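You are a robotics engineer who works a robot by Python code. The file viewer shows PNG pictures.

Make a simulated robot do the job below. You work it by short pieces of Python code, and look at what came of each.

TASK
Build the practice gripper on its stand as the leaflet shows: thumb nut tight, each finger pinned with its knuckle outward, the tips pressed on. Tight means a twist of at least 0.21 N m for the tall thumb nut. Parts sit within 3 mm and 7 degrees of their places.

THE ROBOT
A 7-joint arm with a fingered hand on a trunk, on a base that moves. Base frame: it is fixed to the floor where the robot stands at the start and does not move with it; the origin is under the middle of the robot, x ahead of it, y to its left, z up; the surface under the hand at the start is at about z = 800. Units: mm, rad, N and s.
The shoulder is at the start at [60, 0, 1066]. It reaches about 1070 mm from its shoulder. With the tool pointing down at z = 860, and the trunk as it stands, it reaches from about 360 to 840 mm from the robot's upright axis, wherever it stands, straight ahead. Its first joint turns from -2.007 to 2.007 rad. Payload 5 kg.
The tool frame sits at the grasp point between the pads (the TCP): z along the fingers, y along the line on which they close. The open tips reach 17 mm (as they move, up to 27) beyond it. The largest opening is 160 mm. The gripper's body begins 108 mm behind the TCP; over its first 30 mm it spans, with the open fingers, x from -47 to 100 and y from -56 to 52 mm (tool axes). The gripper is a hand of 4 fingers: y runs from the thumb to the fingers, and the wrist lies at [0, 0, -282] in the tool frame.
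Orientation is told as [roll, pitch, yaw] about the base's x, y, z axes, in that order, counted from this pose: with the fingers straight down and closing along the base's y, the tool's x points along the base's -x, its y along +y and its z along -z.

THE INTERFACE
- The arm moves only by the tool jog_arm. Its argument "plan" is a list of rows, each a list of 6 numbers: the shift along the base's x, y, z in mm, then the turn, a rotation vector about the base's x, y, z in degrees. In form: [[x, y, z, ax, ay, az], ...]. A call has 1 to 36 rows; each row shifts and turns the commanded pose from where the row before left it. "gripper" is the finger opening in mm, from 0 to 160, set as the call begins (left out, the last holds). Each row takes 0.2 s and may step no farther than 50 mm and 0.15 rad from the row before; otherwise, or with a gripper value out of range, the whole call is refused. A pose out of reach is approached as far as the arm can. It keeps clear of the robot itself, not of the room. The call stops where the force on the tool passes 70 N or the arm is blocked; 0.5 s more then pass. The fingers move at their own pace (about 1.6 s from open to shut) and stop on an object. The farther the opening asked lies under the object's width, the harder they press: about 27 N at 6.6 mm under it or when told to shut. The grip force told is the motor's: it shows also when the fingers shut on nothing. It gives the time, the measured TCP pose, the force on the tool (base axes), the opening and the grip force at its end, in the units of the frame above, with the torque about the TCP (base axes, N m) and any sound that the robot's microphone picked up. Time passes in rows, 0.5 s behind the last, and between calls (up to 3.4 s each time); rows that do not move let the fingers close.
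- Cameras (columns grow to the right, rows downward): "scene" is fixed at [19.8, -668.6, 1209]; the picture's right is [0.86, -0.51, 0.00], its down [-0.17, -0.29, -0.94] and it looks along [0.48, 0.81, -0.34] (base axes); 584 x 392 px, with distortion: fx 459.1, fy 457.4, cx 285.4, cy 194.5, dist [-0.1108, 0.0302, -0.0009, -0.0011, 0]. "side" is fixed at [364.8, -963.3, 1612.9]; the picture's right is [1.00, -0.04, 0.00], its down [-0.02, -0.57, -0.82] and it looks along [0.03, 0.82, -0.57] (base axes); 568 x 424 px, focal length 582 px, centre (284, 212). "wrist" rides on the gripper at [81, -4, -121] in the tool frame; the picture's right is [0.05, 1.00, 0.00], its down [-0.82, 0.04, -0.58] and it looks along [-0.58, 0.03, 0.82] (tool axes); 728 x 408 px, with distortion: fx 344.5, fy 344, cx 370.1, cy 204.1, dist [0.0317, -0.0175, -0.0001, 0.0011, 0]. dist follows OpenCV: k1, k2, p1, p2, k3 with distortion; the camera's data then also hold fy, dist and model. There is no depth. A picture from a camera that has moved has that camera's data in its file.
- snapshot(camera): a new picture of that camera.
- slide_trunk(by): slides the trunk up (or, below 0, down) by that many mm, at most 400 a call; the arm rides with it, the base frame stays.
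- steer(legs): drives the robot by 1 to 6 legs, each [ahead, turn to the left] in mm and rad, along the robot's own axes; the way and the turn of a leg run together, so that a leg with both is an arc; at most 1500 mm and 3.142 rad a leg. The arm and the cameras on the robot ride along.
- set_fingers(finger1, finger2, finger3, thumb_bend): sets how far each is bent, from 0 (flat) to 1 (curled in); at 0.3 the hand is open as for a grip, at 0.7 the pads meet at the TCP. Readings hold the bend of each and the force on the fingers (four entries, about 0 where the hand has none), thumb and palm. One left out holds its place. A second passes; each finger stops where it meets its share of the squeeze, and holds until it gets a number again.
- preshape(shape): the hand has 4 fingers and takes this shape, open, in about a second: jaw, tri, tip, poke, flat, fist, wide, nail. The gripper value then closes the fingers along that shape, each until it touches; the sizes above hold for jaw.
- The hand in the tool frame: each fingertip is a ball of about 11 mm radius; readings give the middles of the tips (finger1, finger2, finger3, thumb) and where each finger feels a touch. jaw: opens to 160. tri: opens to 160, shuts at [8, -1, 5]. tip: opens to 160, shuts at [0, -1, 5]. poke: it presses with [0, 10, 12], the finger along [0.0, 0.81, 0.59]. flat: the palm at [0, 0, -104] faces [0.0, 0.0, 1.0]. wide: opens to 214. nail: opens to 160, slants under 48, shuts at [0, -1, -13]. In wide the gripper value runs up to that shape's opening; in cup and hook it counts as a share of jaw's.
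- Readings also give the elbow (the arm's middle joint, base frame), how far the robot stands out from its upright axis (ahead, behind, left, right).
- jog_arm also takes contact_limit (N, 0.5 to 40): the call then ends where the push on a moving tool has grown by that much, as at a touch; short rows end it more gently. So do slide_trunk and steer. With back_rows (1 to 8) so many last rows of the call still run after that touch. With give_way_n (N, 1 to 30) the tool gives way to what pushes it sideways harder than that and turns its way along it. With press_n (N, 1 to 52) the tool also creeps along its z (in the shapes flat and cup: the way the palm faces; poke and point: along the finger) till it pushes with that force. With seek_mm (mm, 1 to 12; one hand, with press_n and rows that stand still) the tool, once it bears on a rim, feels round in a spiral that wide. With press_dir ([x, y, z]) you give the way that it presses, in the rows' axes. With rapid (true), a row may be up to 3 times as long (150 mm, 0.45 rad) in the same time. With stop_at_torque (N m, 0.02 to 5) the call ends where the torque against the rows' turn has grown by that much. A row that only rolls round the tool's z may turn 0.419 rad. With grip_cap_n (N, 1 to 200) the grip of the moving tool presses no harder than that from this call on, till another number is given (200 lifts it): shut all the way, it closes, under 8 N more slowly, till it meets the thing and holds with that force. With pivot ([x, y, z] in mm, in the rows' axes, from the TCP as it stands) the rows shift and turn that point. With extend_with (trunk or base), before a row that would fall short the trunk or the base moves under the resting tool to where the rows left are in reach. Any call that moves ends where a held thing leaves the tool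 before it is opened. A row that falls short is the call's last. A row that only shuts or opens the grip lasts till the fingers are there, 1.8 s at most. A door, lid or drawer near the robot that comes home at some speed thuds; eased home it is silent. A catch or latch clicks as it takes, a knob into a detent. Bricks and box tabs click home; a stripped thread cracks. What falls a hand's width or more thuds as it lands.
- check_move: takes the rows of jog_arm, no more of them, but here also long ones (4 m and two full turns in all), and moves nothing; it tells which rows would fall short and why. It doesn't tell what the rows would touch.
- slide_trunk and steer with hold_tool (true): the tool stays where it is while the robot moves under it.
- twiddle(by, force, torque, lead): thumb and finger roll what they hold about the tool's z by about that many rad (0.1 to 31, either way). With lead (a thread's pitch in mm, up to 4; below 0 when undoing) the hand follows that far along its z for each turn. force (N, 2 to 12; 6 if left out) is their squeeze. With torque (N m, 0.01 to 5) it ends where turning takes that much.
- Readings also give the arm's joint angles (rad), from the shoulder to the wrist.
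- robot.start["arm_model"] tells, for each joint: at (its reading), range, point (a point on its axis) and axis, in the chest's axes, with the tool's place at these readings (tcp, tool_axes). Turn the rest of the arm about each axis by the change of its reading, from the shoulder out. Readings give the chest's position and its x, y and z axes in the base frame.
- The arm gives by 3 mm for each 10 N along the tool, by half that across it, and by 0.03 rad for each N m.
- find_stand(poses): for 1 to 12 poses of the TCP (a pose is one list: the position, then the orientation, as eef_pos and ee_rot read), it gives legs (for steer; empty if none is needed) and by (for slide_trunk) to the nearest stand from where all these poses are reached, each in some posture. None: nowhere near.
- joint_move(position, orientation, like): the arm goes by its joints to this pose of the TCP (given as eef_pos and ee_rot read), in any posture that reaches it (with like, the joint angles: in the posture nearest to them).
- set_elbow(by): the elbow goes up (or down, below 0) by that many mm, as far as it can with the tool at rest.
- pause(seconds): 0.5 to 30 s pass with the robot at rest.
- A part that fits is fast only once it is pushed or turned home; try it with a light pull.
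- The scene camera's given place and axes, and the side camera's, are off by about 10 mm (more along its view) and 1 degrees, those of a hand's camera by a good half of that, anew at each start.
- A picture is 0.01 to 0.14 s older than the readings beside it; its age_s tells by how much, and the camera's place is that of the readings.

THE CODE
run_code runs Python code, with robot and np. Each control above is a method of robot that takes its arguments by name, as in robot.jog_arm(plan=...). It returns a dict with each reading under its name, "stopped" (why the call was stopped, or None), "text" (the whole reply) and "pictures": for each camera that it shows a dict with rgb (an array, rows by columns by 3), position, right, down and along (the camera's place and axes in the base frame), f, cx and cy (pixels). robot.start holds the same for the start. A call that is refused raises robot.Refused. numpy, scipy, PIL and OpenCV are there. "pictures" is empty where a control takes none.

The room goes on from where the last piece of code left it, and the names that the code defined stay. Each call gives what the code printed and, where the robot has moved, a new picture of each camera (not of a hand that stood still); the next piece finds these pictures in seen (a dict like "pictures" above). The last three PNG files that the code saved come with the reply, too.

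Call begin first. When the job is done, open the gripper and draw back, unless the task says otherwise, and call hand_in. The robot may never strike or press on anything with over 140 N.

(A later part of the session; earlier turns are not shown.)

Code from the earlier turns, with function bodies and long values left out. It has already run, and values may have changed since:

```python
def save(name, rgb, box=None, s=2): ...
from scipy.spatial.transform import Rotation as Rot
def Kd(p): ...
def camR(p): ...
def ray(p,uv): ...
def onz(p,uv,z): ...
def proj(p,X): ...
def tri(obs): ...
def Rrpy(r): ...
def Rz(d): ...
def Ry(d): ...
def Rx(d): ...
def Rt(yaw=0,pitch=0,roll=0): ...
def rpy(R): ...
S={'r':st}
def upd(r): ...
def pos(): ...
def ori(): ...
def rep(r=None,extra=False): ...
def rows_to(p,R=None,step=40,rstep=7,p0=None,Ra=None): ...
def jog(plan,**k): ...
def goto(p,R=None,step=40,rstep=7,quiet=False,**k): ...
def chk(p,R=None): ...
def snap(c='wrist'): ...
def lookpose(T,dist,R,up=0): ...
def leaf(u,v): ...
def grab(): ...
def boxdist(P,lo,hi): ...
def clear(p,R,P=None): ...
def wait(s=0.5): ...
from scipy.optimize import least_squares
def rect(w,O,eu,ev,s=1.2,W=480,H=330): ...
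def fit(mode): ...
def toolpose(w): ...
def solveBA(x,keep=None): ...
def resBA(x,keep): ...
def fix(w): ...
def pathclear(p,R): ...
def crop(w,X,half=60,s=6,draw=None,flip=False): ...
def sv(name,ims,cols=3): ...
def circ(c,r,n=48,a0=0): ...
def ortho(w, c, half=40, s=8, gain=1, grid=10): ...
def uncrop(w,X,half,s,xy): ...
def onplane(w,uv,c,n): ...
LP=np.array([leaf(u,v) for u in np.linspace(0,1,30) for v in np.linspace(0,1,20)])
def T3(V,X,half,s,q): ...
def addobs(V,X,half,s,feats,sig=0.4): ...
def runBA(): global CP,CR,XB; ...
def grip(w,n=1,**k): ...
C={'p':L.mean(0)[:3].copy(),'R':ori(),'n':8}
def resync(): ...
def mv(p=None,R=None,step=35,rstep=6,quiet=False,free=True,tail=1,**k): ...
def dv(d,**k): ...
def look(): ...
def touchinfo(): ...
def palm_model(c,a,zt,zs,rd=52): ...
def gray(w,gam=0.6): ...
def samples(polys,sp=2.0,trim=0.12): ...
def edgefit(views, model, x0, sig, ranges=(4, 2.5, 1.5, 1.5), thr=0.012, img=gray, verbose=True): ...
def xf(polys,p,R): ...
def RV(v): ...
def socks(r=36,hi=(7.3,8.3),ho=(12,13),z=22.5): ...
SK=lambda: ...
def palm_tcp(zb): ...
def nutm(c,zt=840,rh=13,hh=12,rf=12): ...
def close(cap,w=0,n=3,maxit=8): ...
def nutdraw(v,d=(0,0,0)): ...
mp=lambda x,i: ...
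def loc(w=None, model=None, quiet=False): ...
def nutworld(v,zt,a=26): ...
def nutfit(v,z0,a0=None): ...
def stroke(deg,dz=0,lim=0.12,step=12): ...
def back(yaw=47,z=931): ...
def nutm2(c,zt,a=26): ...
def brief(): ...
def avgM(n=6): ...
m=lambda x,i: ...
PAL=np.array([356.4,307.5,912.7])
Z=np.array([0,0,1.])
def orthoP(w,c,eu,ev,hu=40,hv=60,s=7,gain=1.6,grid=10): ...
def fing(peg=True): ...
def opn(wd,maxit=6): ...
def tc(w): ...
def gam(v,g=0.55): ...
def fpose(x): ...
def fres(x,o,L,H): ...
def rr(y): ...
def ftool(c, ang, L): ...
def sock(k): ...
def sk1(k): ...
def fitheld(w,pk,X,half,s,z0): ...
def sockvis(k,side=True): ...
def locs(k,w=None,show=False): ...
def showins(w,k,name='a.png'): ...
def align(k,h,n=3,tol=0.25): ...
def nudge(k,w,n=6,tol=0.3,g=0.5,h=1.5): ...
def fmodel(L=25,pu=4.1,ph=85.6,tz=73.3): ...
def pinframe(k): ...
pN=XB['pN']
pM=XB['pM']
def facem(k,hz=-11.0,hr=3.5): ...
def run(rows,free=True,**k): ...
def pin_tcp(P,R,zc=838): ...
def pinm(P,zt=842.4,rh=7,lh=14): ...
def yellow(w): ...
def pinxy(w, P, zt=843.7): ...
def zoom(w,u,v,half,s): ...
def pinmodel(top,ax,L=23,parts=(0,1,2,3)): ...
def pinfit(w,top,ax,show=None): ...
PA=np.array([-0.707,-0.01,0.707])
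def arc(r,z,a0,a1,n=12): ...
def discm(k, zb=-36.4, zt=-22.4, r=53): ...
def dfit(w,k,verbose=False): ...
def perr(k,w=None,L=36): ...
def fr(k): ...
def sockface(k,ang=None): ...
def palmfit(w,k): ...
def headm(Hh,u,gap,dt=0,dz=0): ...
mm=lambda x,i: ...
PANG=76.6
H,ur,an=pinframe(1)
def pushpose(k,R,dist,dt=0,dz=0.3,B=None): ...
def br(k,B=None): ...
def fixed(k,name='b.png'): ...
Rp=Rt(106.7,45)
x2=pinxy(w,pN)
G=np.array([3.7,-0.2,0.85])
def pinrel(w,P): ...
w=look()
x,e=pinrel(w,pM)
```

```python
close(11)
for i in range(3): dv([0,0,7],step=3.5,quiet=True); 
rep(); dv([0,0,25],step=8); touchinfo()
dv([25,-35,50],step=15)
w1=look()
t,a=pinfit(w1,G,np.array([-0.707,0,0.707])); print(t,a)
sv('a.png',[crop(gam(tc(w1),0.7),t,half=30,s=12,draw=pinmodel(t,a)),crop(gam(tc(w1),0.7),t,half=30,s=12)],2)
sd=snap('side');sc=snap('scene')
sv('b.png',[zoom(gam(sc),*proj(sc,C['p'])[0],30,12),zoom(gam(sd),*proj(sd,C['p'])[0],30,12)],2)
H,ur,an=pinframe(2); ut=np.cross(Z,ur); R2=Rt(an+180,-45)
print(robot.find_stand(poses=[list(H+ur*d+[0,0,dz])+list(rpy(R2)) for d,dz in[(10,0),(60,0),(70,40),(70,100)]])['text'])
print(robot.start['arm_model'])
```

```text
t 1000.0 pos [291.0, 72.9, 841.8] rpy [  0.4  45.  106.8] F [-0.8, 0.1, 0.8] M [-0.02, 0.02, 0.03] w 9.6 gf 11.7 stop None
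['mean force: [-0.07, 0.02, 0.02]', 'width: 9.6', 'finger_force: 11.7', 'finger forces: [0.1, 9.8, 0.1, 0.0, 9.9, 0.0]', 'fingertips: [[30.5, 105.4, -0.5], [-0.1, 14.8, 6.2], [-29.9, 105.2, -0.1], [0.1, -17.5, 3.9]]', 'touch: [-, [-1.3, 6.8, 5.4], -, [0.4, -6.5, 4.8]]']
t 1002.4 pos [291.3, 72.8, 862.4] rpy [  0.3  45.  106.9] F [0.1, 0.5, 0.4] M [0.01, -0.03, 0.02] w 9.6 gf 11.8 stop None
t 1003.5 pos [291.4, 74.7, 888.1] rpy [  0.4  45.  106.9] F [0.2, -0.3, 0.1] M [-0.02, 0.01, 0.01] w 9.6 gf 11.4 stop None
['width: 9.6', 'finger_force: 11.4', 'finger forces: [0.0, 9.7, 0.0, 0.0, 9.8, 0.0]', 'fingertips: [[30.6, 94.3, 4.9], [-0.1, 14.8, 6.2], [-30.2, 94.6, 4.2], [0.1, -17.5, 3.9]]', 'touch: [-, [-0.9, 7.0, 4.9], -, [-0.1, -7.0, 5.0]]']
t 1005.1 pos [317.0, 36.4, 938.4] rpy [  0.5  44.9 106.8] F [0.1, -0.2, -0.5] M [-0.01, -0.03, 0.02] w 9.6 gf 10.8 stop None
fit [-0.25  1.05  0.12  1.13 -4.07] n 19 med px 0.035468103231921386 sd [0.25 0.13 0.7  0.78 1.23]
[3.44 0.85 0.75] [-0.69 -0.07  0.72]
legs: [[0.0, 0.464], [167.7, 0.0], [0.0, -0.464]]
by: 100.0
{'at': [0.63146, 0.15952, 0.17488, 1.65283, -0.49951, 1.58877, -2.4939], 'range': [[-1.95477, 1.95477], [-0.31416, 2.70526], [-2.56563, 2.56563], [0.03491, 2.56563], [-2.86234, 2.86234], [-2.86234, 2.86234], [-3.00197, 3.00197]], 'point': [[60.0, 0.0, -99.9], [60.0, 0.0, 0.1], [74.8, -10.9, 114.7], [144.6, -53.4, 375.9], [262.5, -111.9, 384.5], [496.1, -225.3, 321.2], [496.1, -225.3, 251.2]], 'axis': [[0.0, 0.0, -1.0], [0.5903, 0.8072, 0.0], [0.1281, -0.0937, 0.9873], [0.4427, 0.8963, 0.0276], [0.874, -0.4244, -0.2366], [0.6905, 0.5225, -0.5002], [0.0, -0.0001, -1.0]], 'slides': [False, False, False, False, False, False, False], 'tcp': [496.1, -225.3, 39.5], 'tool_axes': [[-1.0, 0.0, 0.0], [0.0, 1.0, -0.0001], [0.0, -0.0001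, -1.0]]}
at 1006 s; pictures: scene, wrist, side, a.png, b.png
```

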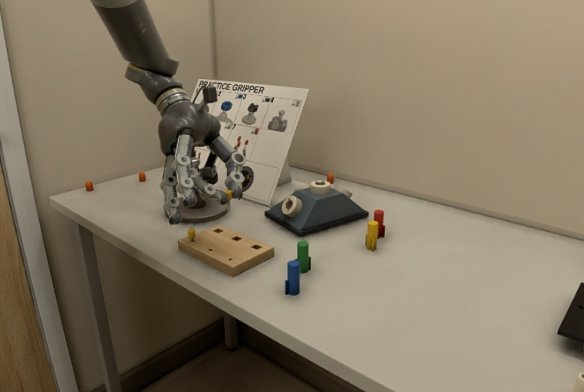

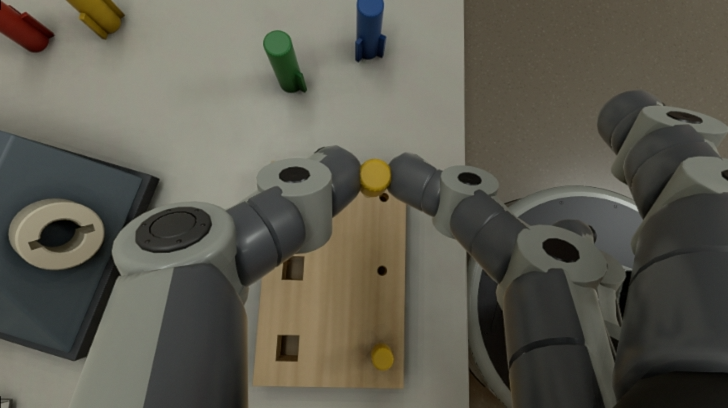

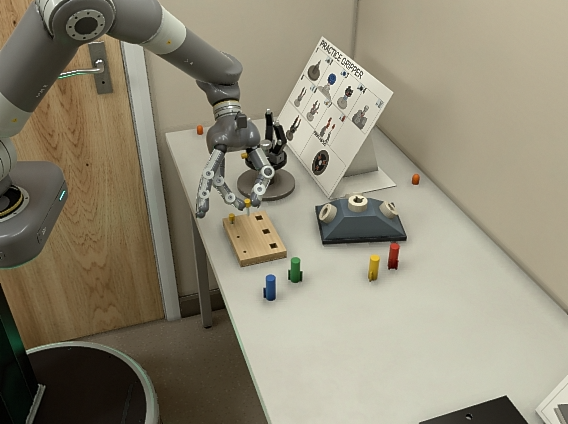

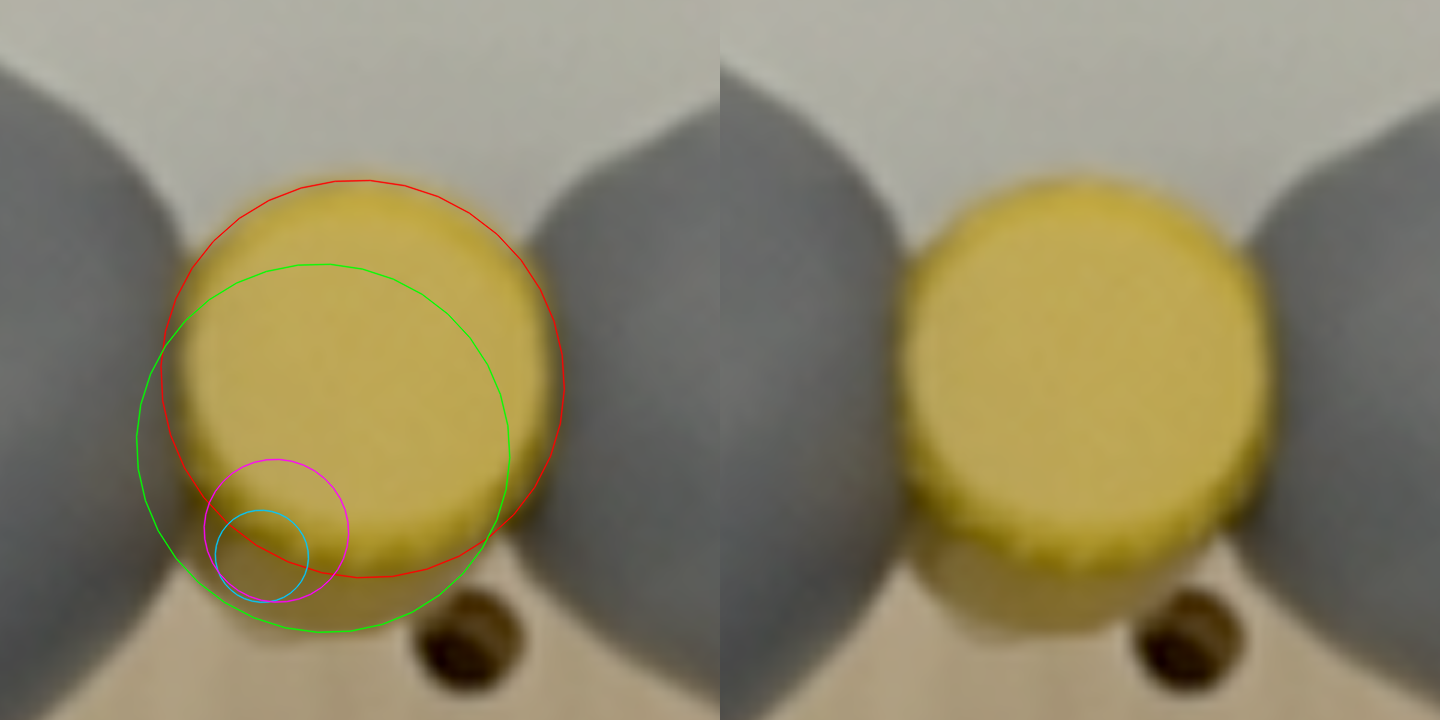

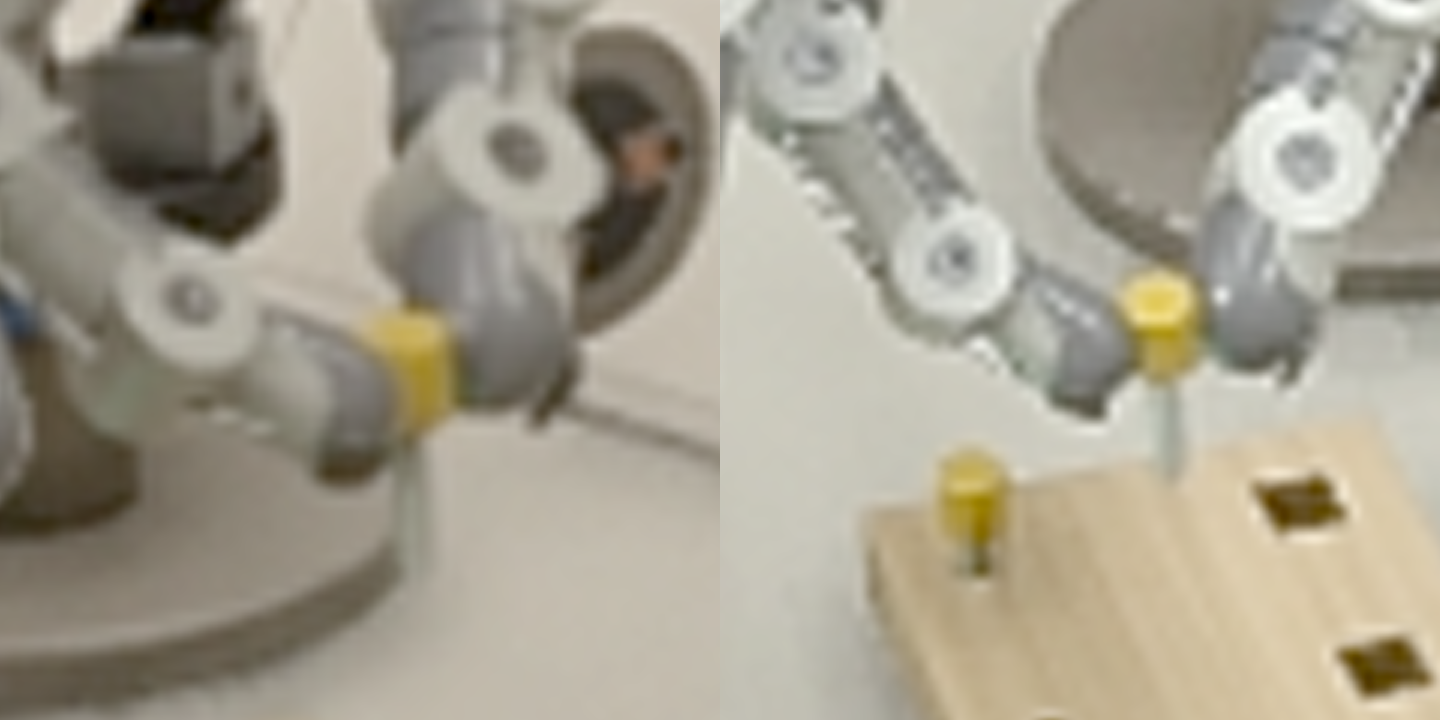

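```python
PT=t.copy(); PA=np.array([-0.712,-0.06,0.70]); PA/=np.linalg.norm(PA)
mv(np.array([310,20,1060.]),Rt(100,10),step=25,rstep=5)
upd(robot.steer(legs=[[150,0]])); resync(); rep(extra=True)
def pinR(k,roll=0,PA_=None):
    H,ur,an=pinframe(k); R=Rot.from_rotvec(-ur*np.radians(roll)).as_matrix()@Rt(an+180,-45)
    a=R@(PA if PA_ is None else PA_); v=np.cross(a,-ur); return Rot.from_rotvec(v).as_matrix()@R
R2=pinR(2); print(np.degrees(rpy(R2)))
def chkpath(L):
    rows=[]; p,R=C['p'],C['R']
    for q,Q in L:
        rows+=rows_to(np.array(q,float),Q,150,20,p,R); p,R=np.array(q,float),Q
    r=robot.check_move(plan=rows); print(len(rows),r['text']); return r
chkpath([(H+ur*90+[0,0,110],R2),(H+ur*60+[0,0,30],R2),(H+ur*45,R2),(H+ur*12,R2)]);
```

```text
!! off by [  2.7   6.6 -40.4]
NOTE ['out of reach, approached as far as the arm can: row 6 (row 6: joint 7 at its end (1 is at the shoulder); short by 11.0 mm and 0.052 rad)']
t 1007.3 pos [312.7, 26.6, 1019.6] rpy [ -0.7  21.6 101.8] F [0.2, -0.4, -1.1] M [-0.01, 0.05, -0.02] w 9.6 gf 11.0 stop None
t 1008.7 pos [460.9, 26.1, 1020.2] rpy [ -0.7  21.7 101.8] F [-0.6, 0.2, 0.7] M [-0.01, -0.07, -0.01] w 9.6 gf 10.9 stop None
clock: 1008.7
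eef_pos: [460.9, 26.1, 1020.2]
ee_rot: [-0.012, 0.379, 1.777]
force: [-0.6, 0.2, 0.7]
moment: [-0.01, -0.07, -0.01]
width: 9.6
finger_force: 10.9
shape: tip
bend: [0.27, 0.68, 0.26, 0.68]
finger forces: [0.0, 9.8, 0.1, 0.1, 9.9, 0.0]
fingertips: [[30.6, 94.3, 4.9], [-0.1, 14.8, 6.2], [-30.2, 94.6, 4.2], [0.1, -17.5, 3.9]]
touch: [-, [-1.6, 7.7, 5.7], -, [-0.1, -7.3, 4.9]]
joint angles: [0.778, 0.691, 1.443, 1.838, -1.604, 1.836, -3.011]
elbow: [167.7, -150.2, 1367.3]
trunk travel left (down, up): [-678.0, 312.0]
robot x, y, heading: [-96.9, 0.5, 0.0]
stands out: [630.0, 302.0, 345.0, 345.0]
chest position: [-98.3, -0.1, 1068.8]
chest axes: [[1.0, -0.0016, 0.0007], [0.0016, 1.0, 0.0], [-0.0007, 0.0, 1.0]]
[  0.02 -44.51 140.02]
7 would fall short: row 1, 2, 3, 4, 5, 6, 7 (row 1: joint 7 at its end (1 is at the shoulder); short by 46.0 mm and 0.332 rad; another posture of the arm reaches the last pose; with extend_with the robot looks for a place from which the rows are in reach)
fingertips at the last pose, as now bent (base frame): [[355.0, 183.0, 877.0], [388.0, 258.0, 897.0], [321.0, 210.0, 919.0], [410.0, 282.0, 898.0]]
at 1009 s; pictures: scene, wrist, side
```

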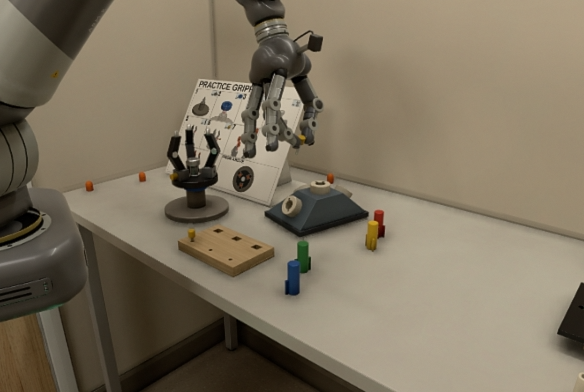

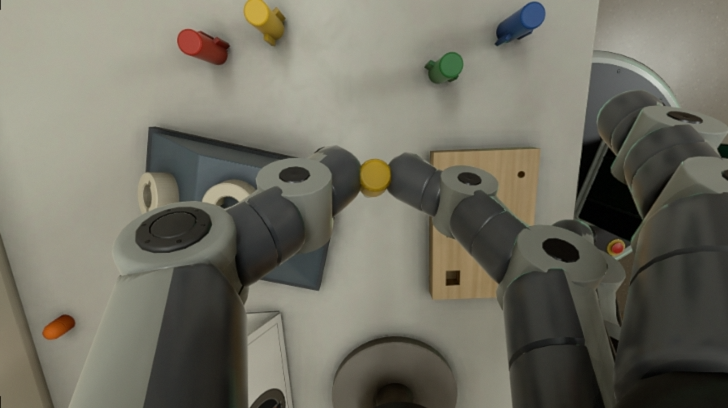

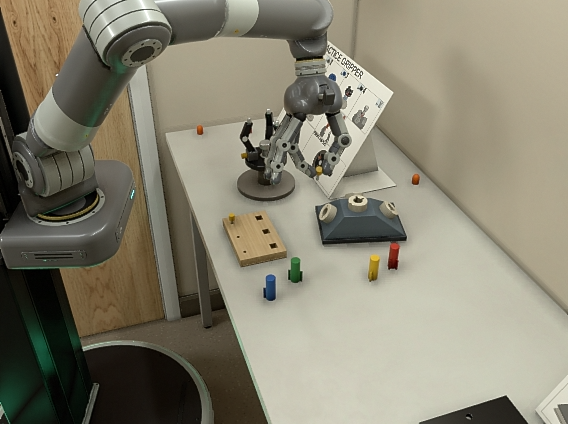

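```python
AM=robot.start['arm_model']; q0=np.array(AM['at']); JP=np.array(AM['point']); JA=np.array(AM['axis']); JA/=np.linalg.norm(JA,axis=1)[:,None]; JR=np.array(AM['range'])
TP0=np.array(AM['tcp']); TR0=np.array(AM['tool_axes']).T
def chest():
    r=S['r']; return np.array(r['chest position']),np.array(r['chest axes']).T
def fk(q,ch=None,pts=False):
    cp,cR=ch or chest(); R=cR.copy(); t=cp.copy(); P=[]
    for i in range(7):
        Ri=Rot.from_rotvec(JA[i]*(q[i]-q0[i])).as_matrix()
        P.append(R@JP[i]+t)
        t=t+R@(JP[i]-Ri@JP[i]); R=R@Ri
    p=R@TP0+t; Q=R@TR0
    return (p,Q,np.array(P)) if pts else (p,Q)
qn=np.array(S['r']['joint angles']); p,Q,P=fk(qn,pts=True); print(p,pos(),np.degrees(Rot.from_matrix(Q@ori().T).as_rotvec()),P.round(),S['r']['elbow'])
def ik(p,R,qi,ch=None,wreg=1.0,margin=0.1):
    qi=np.clip(qi,JR[:,0]+margin+1e-3,JR[:,1]-margin-1e-3)
    def res(q):
        a,B=fk(q,ch); return np.r_[a-p,300*Rot.from_matrix(B@R.T).as_rotvec(),wreg*(q-qi)]
    s=least_squares(res,qi,bounds=(JR[:,0]+margin,JR[:,1]-margin),max_nfev=60)
    return s.x,np.linalg.norm(s.fun[:6])
rng=np.random.default_rng(0)
def iks(p,R,ch=None,n=40,q=None):
    out=[]
    for i in range(n):
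        qi=np.r_[rng.uniform(-1,1.2),rng.uniform(0.2,1),rng.uniform(-1.5,1.5),rng.uniform(1,2.3),rng.uniform(-2.8,2.8,3)]
        x,e=ik(p,R,qi,ch)
        if e<1: out.append(x)
    return out
sol=iks(H+ur*45,R2)
for x in sorted(sol,key=lambda x:(x[5]>0,x[2])): print(x.round(2),'elbow',fk(x,pts=True)[2][3].round())
```

```text
[ 461.47   27.62 1020.32] [ 460.9   26.1 1020.2] [-0.02 -0.09  0.11] [[ -38.   -0.  969.]
 [ -38.   -0. 1069.]
 [  14.  -52. 1158.]
 [ 167. -148. 1364.]
 [ 270.  -67. 1357.]
 [ 436.  129. 1282.]
 [ 443.  104. 1217.]] [167.7, -150.2, 1367.3]
[-0.74  0.96 -0.87  1.49 -1.26 -2.26 -0.42] elbow [ 227.  201. 1269.]
[-0.67  0.9  -0.74  1.49 -1.41 -2.14 -0.45] elbow [ 231.  178. 1285.]
[-0.29  0.77 -0.15  1.49 -1.92 -1.81 -0.41] elbow [ 248.   79. 1320.]
[-0.19  0.76  0.    1.49 -2.02 -1.76 -0.38] elbow [ 252.   55. 1321.]
[-0.17  0.76  0.03  1.49 -2.04 -1.75 -0.37] elbow [ 253.   50. 1321.]
[-0.15  0.76  0.05  1.49 -2.06 -1.74 -0.37] elbow [ 254.   47. 1321.]
[-0.11  0.77  0.12  1.49 -2.1  -1.72 -0.35] elbow [ 256.   36. 1321.]
[-0.02  0.78  0.25  1.49 -2.2  -1.68 -0.31] elbow [ 260.   14. 1318.]
[-0.01  0.78  0.26  1.49 -2.2  -1.68 -0.31] elbow [ 260.   14. 1317.]
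[ 0.02  0.79  0.3   1.49 -2.24 -1.67 -0.29] elbow [ 262.    6. 1316.]
[ 0.24  0.87  0.65  1.49 -2.5  -1.6  -0.14] elbow [ 274.  -52. 1294.]
[ 0.4   1.    0.94  1.49 -2.74 -1.59  0.04] elbow [ 286. -101. 1259.]
[-0.88  1.17 -1.2   1.49  0.14  2.72  0.65] elbow [ 221.  256. 1206.]
[-0.76  0.99 -0.91  1.49  0.26  2.3   1.06] elbow [ 226.  209. 1263.]
[-0.35  0.78 -0.24  1.49  0.12  1.85  1.54] elbow [ 245.   93. 1318.]
[-0.35  0.78 -0.23  1.49  0.12  1.85  1.55] elbow [ 246.   92. 1318.]
[-0.28  0.77 -0.13  1.49  0.08  1.81  1.6 ] elbow [ 248.   76. 1320.]
[-0.19  0.76  0.    1.49  0.03  1.76  1.68] elbow [ 253.   54. 1321.]
[-0.08  0.77  0.16  1.49 -0.03  1.71  1.76] elbow [ 257.   29. 1320.]
[-0.02  0.78  0.25  1.49 -0.07  1.69  1.81] elbow [ 260.   16. 1318.]
[-0.01  0.78  0.26  1.49 -0.08  1.68  1.81] elbow [ 261.   13. 1317.]
[ 0.07  0.8   0.39  1.49 -0.15  1.65  1.89] elbow [ 265.   -8. 1312.]
[ 0.13  0.82  0.48  1.49 -0.2   1.63  1.94] elbow [ 268.  -23. 1308.]
[ 0.15  0.83  0.51  1.49 -0.22  1.63  1.96] elbow [ 269.  -28. 1306.]
[ 0.27  0.89  0.7   1.49 -0.34  1.6   2.07] elbow [ 276.  -60. 1290.]
[ 0.51  1.19  1.22  1.49 -0.85  1.65  2.42] elbow [ 297. -146. 1201.]
[ 0.54  1.28  1.33  1.49 -0.98  1.7   2.49] elbow [ 301. -159. 1172.]
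at 1009 s; pictures: none, as the robot has not moved
```

```python
P0=np.array([430,60,1040.])
L=[(P0,Rt(60,0)),(P0,Rt(-30,0)),(P0,Rt(-120,0)),(P0,Rt(-220,0)),(H+ur*90+[0,-20,110],R2),(H+ur*60+[0,0,30],R2),(H+ur*45,R2),(H+ur*12,R2)]
r=chkpath(L)
print([round(clear(p,R),0) for p,R in L])
if 'every row is in reach' in r['text']:
    for p,R in L[:4]: mv(p,R,step=25,rstep=7)
    print(S['r']['joint angles']); touchinfo()
```

```text
24 every row is in reach
fingertips at the last pose, as now bent (base frame): [[355.0, 183.0, 877.0], [388.0, 258.0, 897.0], [321.0, 210.0, 919.0], [410.0, 282.0, 898.0]]
[np.float64(218.0), np.float64(140.0), np.float64(216.0), np.float64(169.0), np.float64(47.0), np.float64(14.0), np.float64(6.0), np.float64(19.0)]
t 1010.6 pos [431.0, 59.8, 1040.4] rpy [ 0.2  0.1 59.9] F [-0.3, -0.2, 0.6] M [0.01, 0.03, 0.05] w 9.6 gf 11.0 stop None
t 1013.6 pos [432.3, 59.8, 1040.0] rpy [ -0.3   0.  -30.1] F [-0.6, 0.3, 0.4] M [-0.01, -0.02, 0.02] w 9.6 gf 10.9 stop None
t 1016.6 pos [429.2, 62.2, 1040.2] rpy [  -0.2   -0.2 -119.7] F [0.6, 0.2, 0.2] M [0.02, 0.01, -0.02] w 9.6 gf 11.3 stop None
t 1020.1 pos [428.6, 59.6, 1037.9] rpy [  0.   -0.1 140. ] F [-0.5, -0.4, 0.6] M [-0.01, 0.01, 0.0] w 9.6 gf 11.2 stop None
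[0.826, 0.29, 1.115, 1.843, -0.679, 1.4, 2.246]
['width: 9.6', 'finger_force: 11.2', 'finger forces: [0.0, 9.8, 0.1, 0.1, 9.8, 0.1]', 'fingertips: [[30.6, 94.3, 4.9], [-0.1, 14.8, 6.2], [-30.2, 94.6, 4.2], [0.1, -17.5, 3.9]]', 'touch: [-, [-0.9, 7.5, 4.5], -, [-0.1, -6.3, 5.1]]']
at 1020 s; pictures: scene, wrist, side
```

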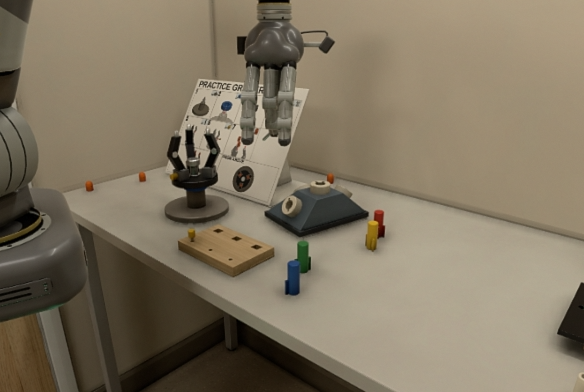

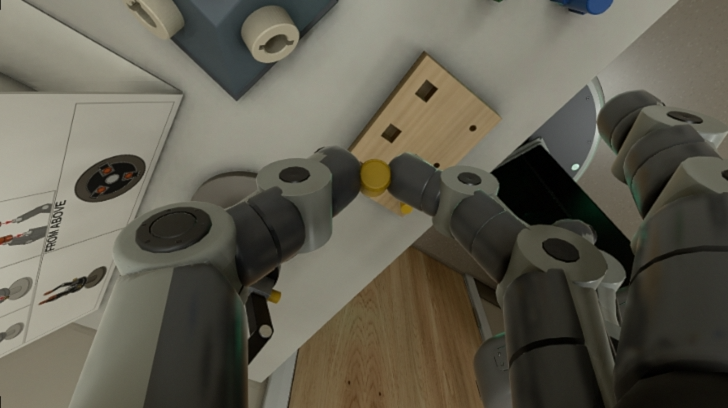

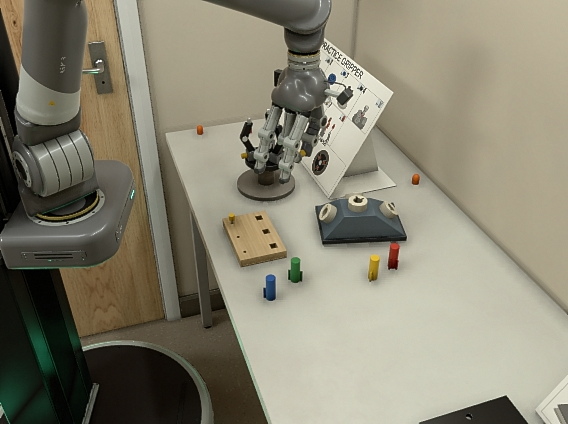

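```python
def clear2(p,R,P=None):
    P=LP if P is None else P
    Q=(P-p)@R
    return min(boxdist(Q,[-22,-100,-150],[22,0,-40]),boxdist(Q,[-22,-65,-40],[22,0,20]),boxdist(Q,[-50,0,-130],[50,137,20]),boxdist(Q,[-55,-70,-190],[55,60,-100]),boxdist(Q,[50,-25,-165],[105,25,-95]),boxdist(Q,[-65,-65,-340],[65,65,-167]))
print([round(clear2(p,R),0) for p,R in L])
mv(*L[4],step=20,rstep=5)
mv(H+ur*70+[0,0,42],R2,step=12,rstep=5,tail=2,contact_limit=4)
wa=look(); d,pa=palmfit(wa,2); print(d,pa)
sv('a.png',[crop(gam(wa,0.5),H,half=90,s=5,draw=xf(discm(2)+facem(2,-10.2,3.9),PAL+d,Rz(pa)),flip=True),crop(gam(tc(wa),0.6),PT,half=30,s=15,draw=pinmodel(PT,PA),flip=True)],2)
```

```text
[np.float64(219.0), np.float64(137.0), np.float64(216.0), np.float64(199.0), np.float64(73.0), np.float64(40.0), np.float64(31.0), np.float64(44.0)]
t 1022.4 pos [456.0, 192.6, 1010.1] rpy [  0.1 -44.6 140.1] F [0.1, 0.2, 0.2] M [0.0, -0.01, 0.0] w 9.4 gf 11.0 stop None
t 1026.0 pos [441.1, 225.7, 942.1] rpy [ -0.1 -44.6 140.1] F [-0.9, 0.8, -0.6] M [-0.02, -0.01, -0.03] w 9.4 gf 11.0 stop None
fit [-1.64  0.78 -1.26 -0.11] n 48 med px 0.27655623983775385 sd [0.29 0.06 0.18 0.15]
[-0.66  1.69 -1.26] 76.4868219837278
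at 1027 s; pictures: scene, wrist, side, a.png
```

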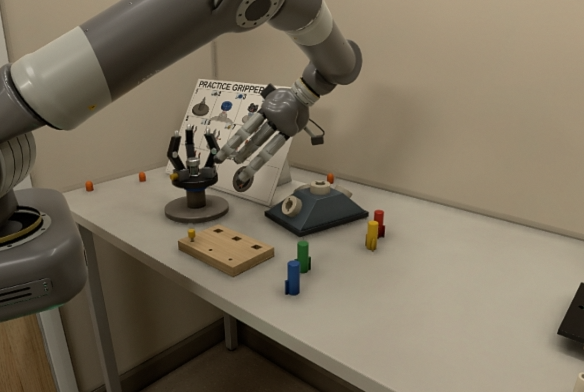

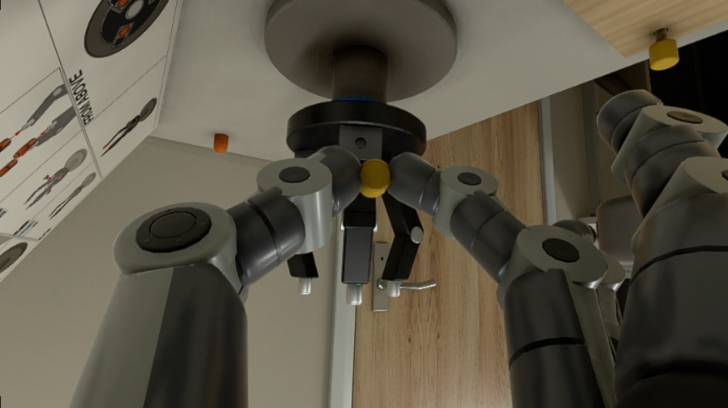

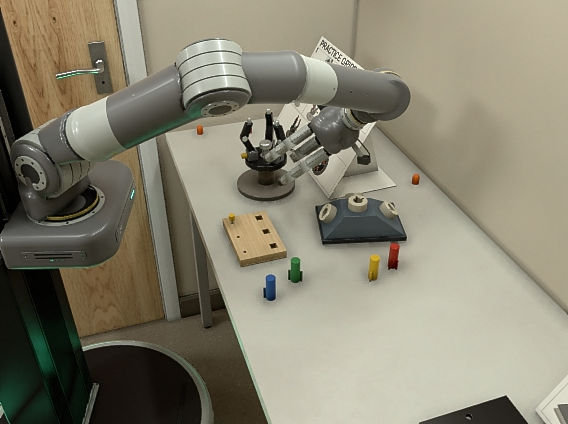

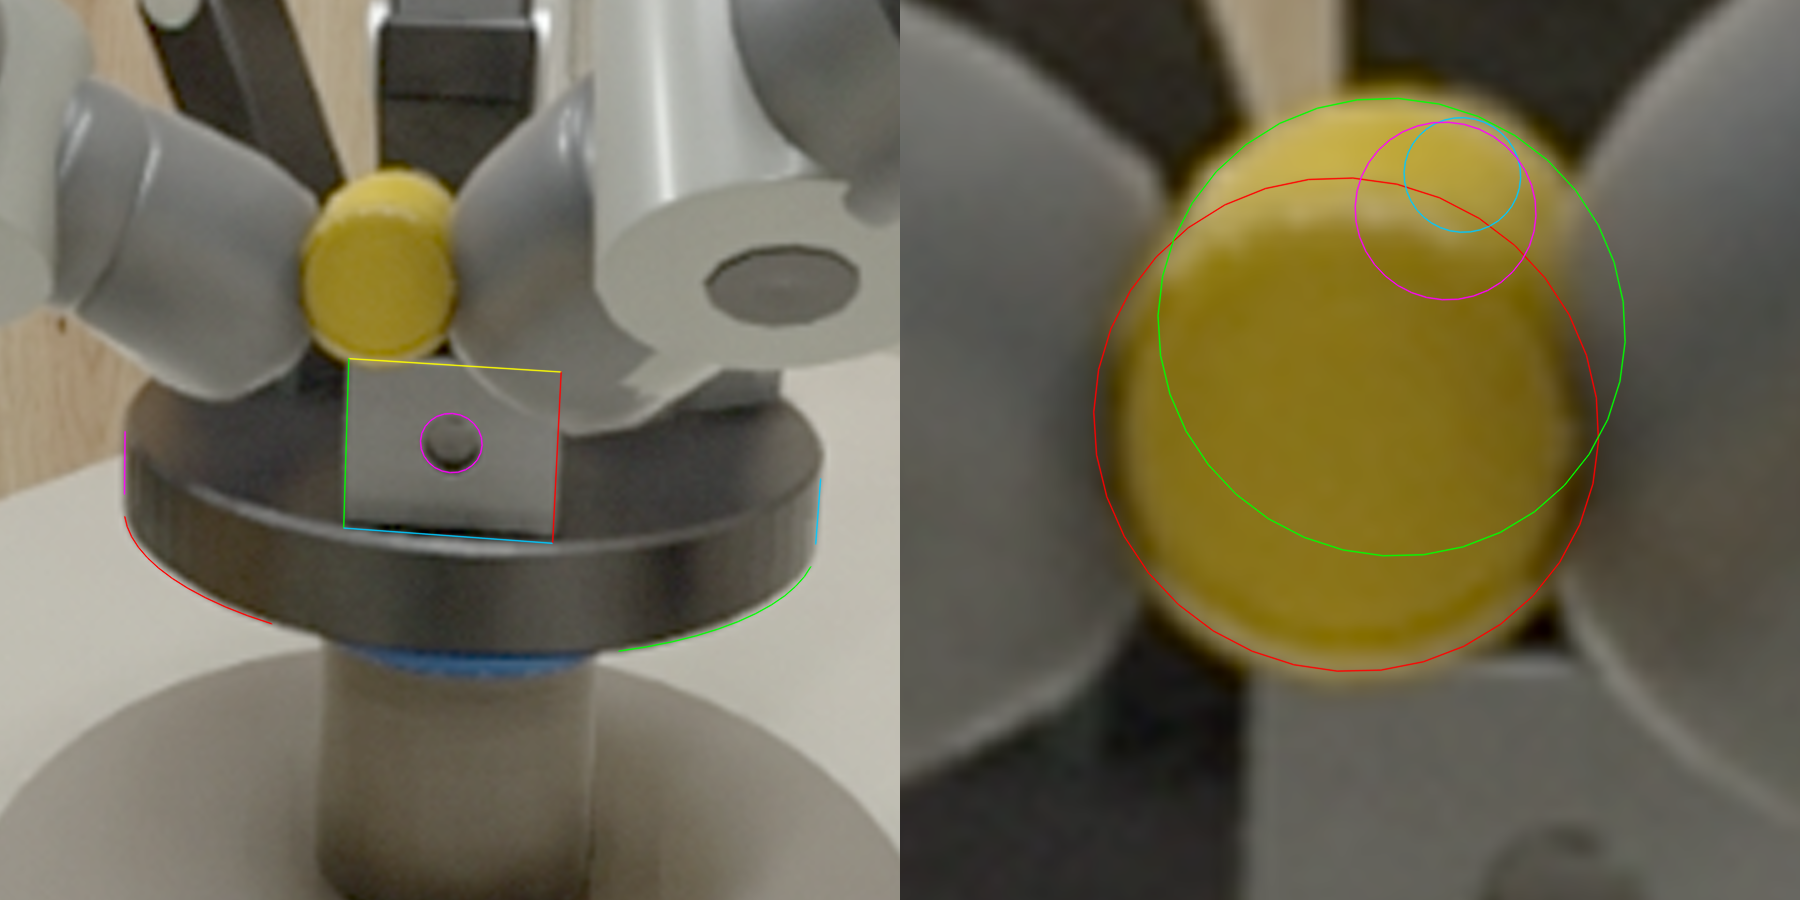

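```python
def lowm(k,rc=20.6,rr=30,zr=-46):
    M=[np.array([[2,rc,-68],[2,rc,-85.]]),np.array([[2,-rc,-68],[2,-rc,-85.]]),arc(rr,zr,-30,30,14)]
    return [q@Rz(120*k).T for q in M]
def blue(w):
    return gray(w)
sv('a.png',[crop(gam(wa,0.5),H-[0,0,30],half=70,s=6,draw=xf(lowm(2),PAL+d,Rz(pa)),flip=True)],1)
da=d.copy()
mv(H+ur*52+[0,0,30],R2,step=8,tail=2,contact_limit=4)
wb=look(); db,pb=palmfit(wb,2); print(db,pb)
sv('b.png',[crop(gam(wb,0.5),H,half=90,s=5,draw=xf(discm(2)+facem(2,-10.0,3.9)+lowm(2),PAL+db,Rz(pb)),flip=True),crop(gam(tc(wb),0.4),PT,half=30,s=15,flip=True)],2)
```

```text
t 1027.9 pos [429.7, 239.4, 930.8] rpy [ -0.1 -44.6 140.1] F [1.2, 0.6, -0.2] M [0.01, 0.01, 0.0] w 9.4 gf 11.1 stop None
fit [-1.03  0.46 -0.62 -0.17] n 43 med px 0.2027849698968791 sd [0.24 0.06 0.15 0.13]
[-0.43  1.04 -0.62] 76.43153089991297
at 1028 s; pictures: scene, wrist, side, a.png, b.png
```

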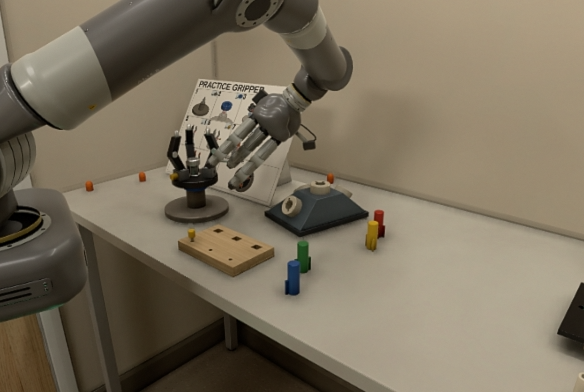

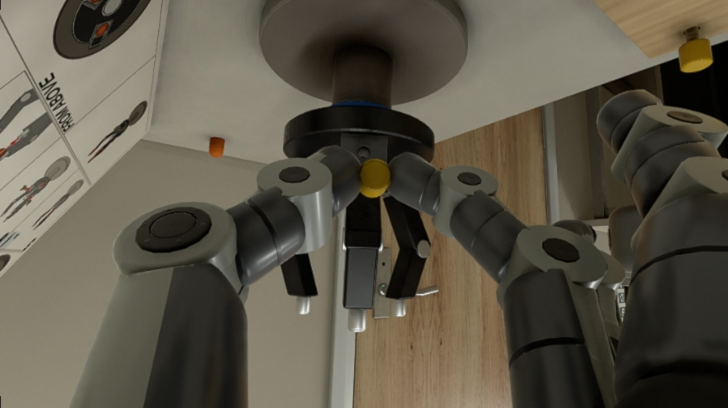

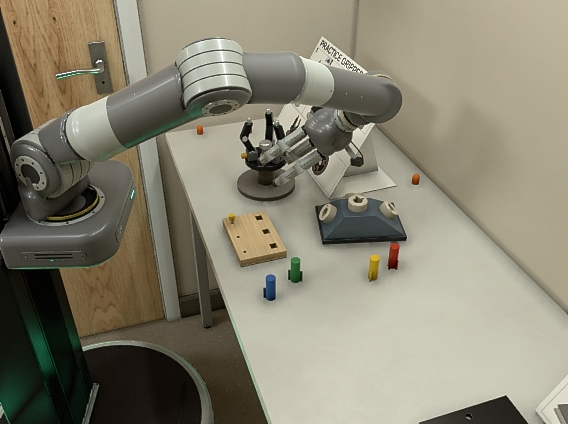

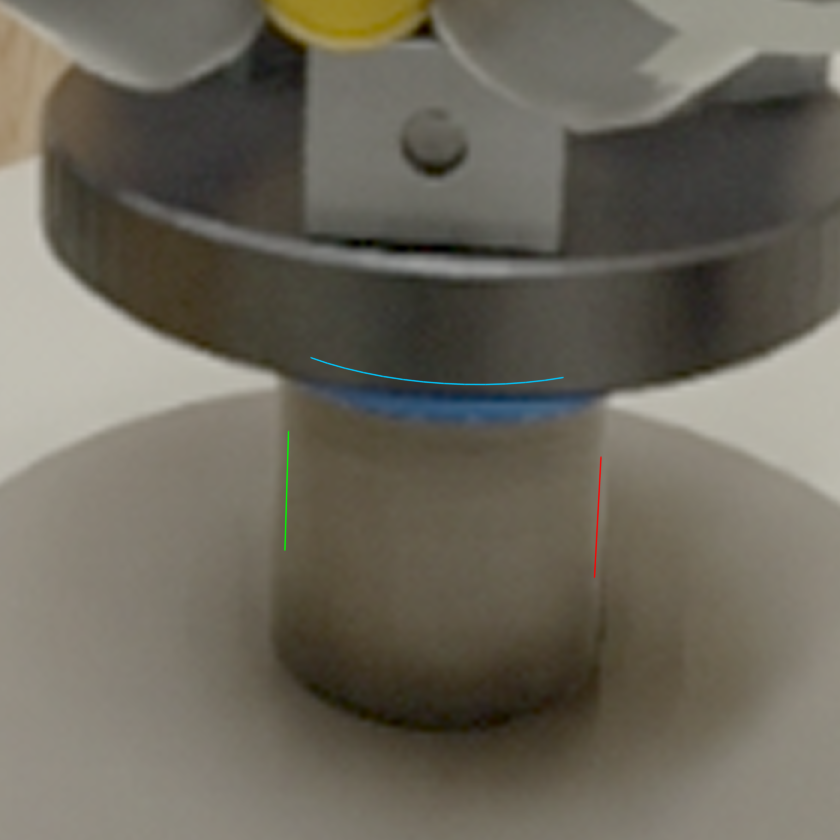

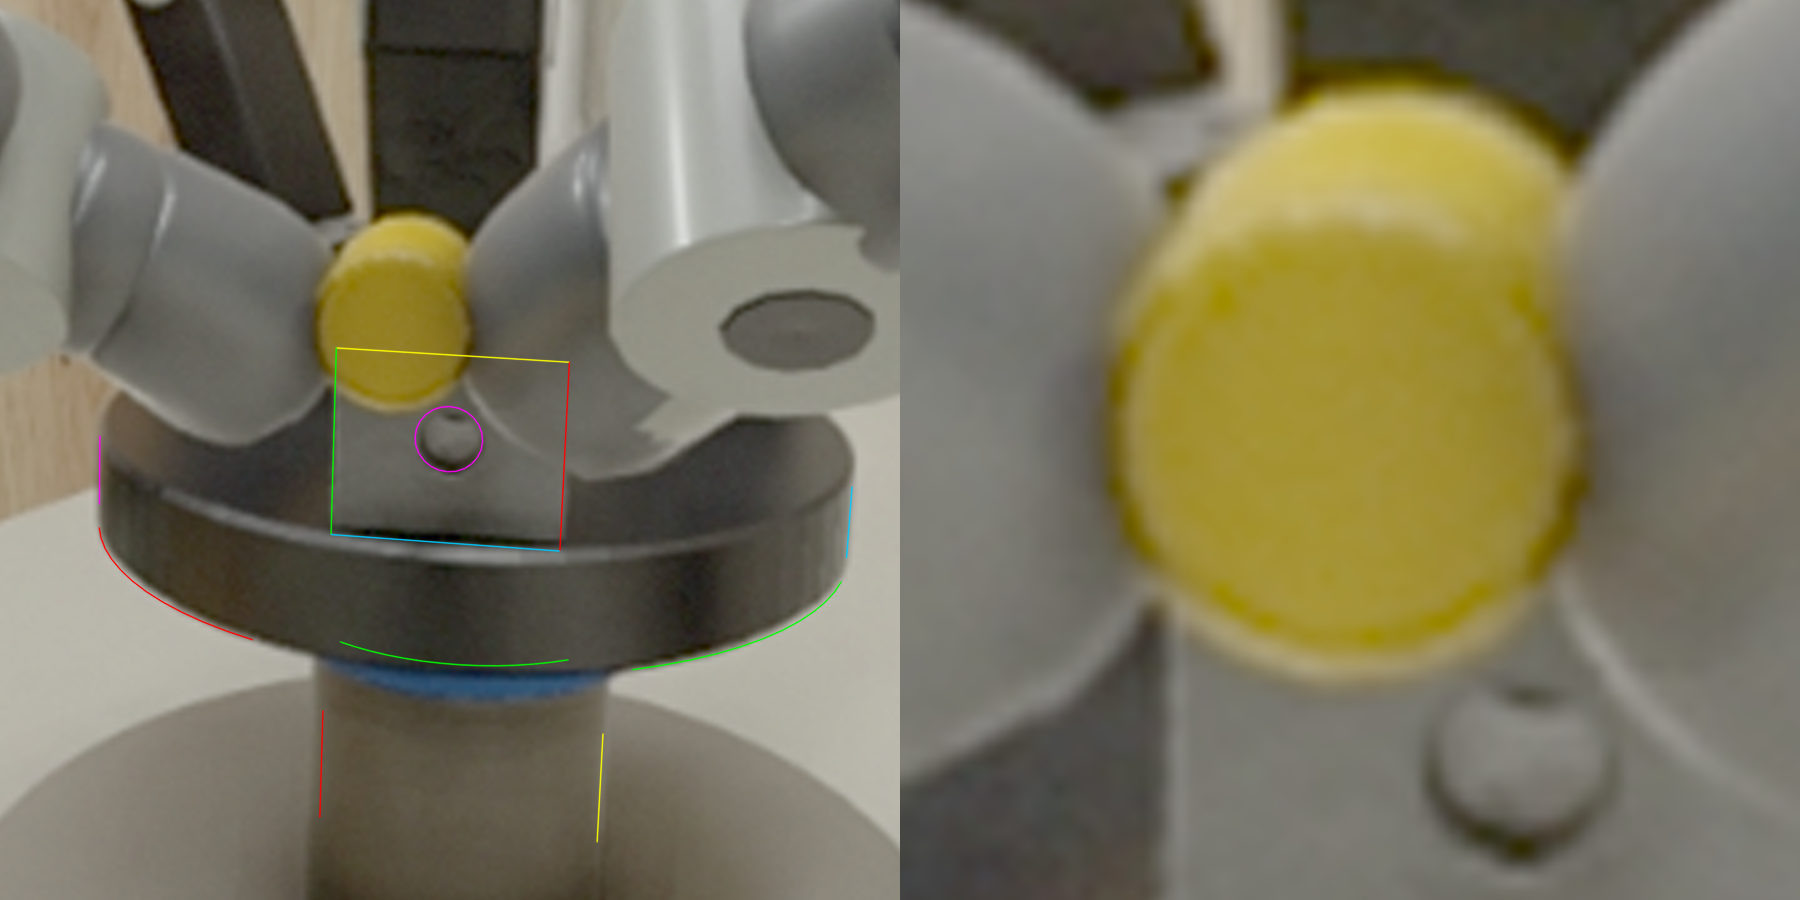

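```python
hole=H+0.5*ut+0.6*Z
mv(hole+ur*9-R2@(PT+36*PA),R2,step=5,tail=2,contact_limit=3)
def upface(k):
    r=48.35
    return [q@Rz(120*k).T for q in [np.array([[r,-13.34,0],[r,13.34,0]]),np.array([[r,13.34,0],[r,13.34,-7]]),np.array([[r,-13.34,0],[r,-13.34,-7]])]]
def perr(k,w=None,L=36,show='a.png'):
    w=w or look(); H,ur,an=pinframe(k); ut=np.cross(Z,ur)
    mm=lambda x,i: xf(upface(k),PAL+x[0]*ut+x[1]*Z,Rz(PANG))
    x=edgefit([w],mm,np.zeros(2),[1.5,1.5],ranges=(3,2,1.5),thr=0.008); d=x[0]*ut+x[1]*Z
    hole=H+d+0.9*Z
    tip=w['p']+w['R']@(PT+L*PA); e=tip-hole; ax=w['R']@PA
    w['e']=np.array([e@ur,e@ut,e[2]]); w['d']=d
    print('tip err (rad,tan,z)',w['e'].round(2),'axis tan,z deg',np.degrees([ax@ut,ax[2]]).round(1))
    if show: sv(show,[crop(gam(w,0.45),H,half=40,s=11,draw=xf(facem(k,-10.1,3.9),PAL+d,Rz(PANG))+xf(pinmodel(PT,PA,parts=(2,)),w['p'],w['R']),flip=True),crop(gam(w,0.45),H,half=40,s=11,flip=True)],2)
    return w
w=perr(2); fixed(2);
```

```text
t 1030.2 pos [423.1, 246.0, 904.1] rpy [ -0.1 -44.6 140.1] F [-0.1, 0.5, 0.5] M [-0.02, 0.03, 0.02] w 9.4 gf 10.9 stop None
fit [ 0.43 -0.54] n 17 med px 0.2493630958970191 sd [0.06 0.16]
tip err (rad,tan,z) [ 7.74 -0.68 -0.12] axis tan,z deg [-0.   0.1]
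at 1031 s; pictures: scene, wrist, side, a.png, b.png
```

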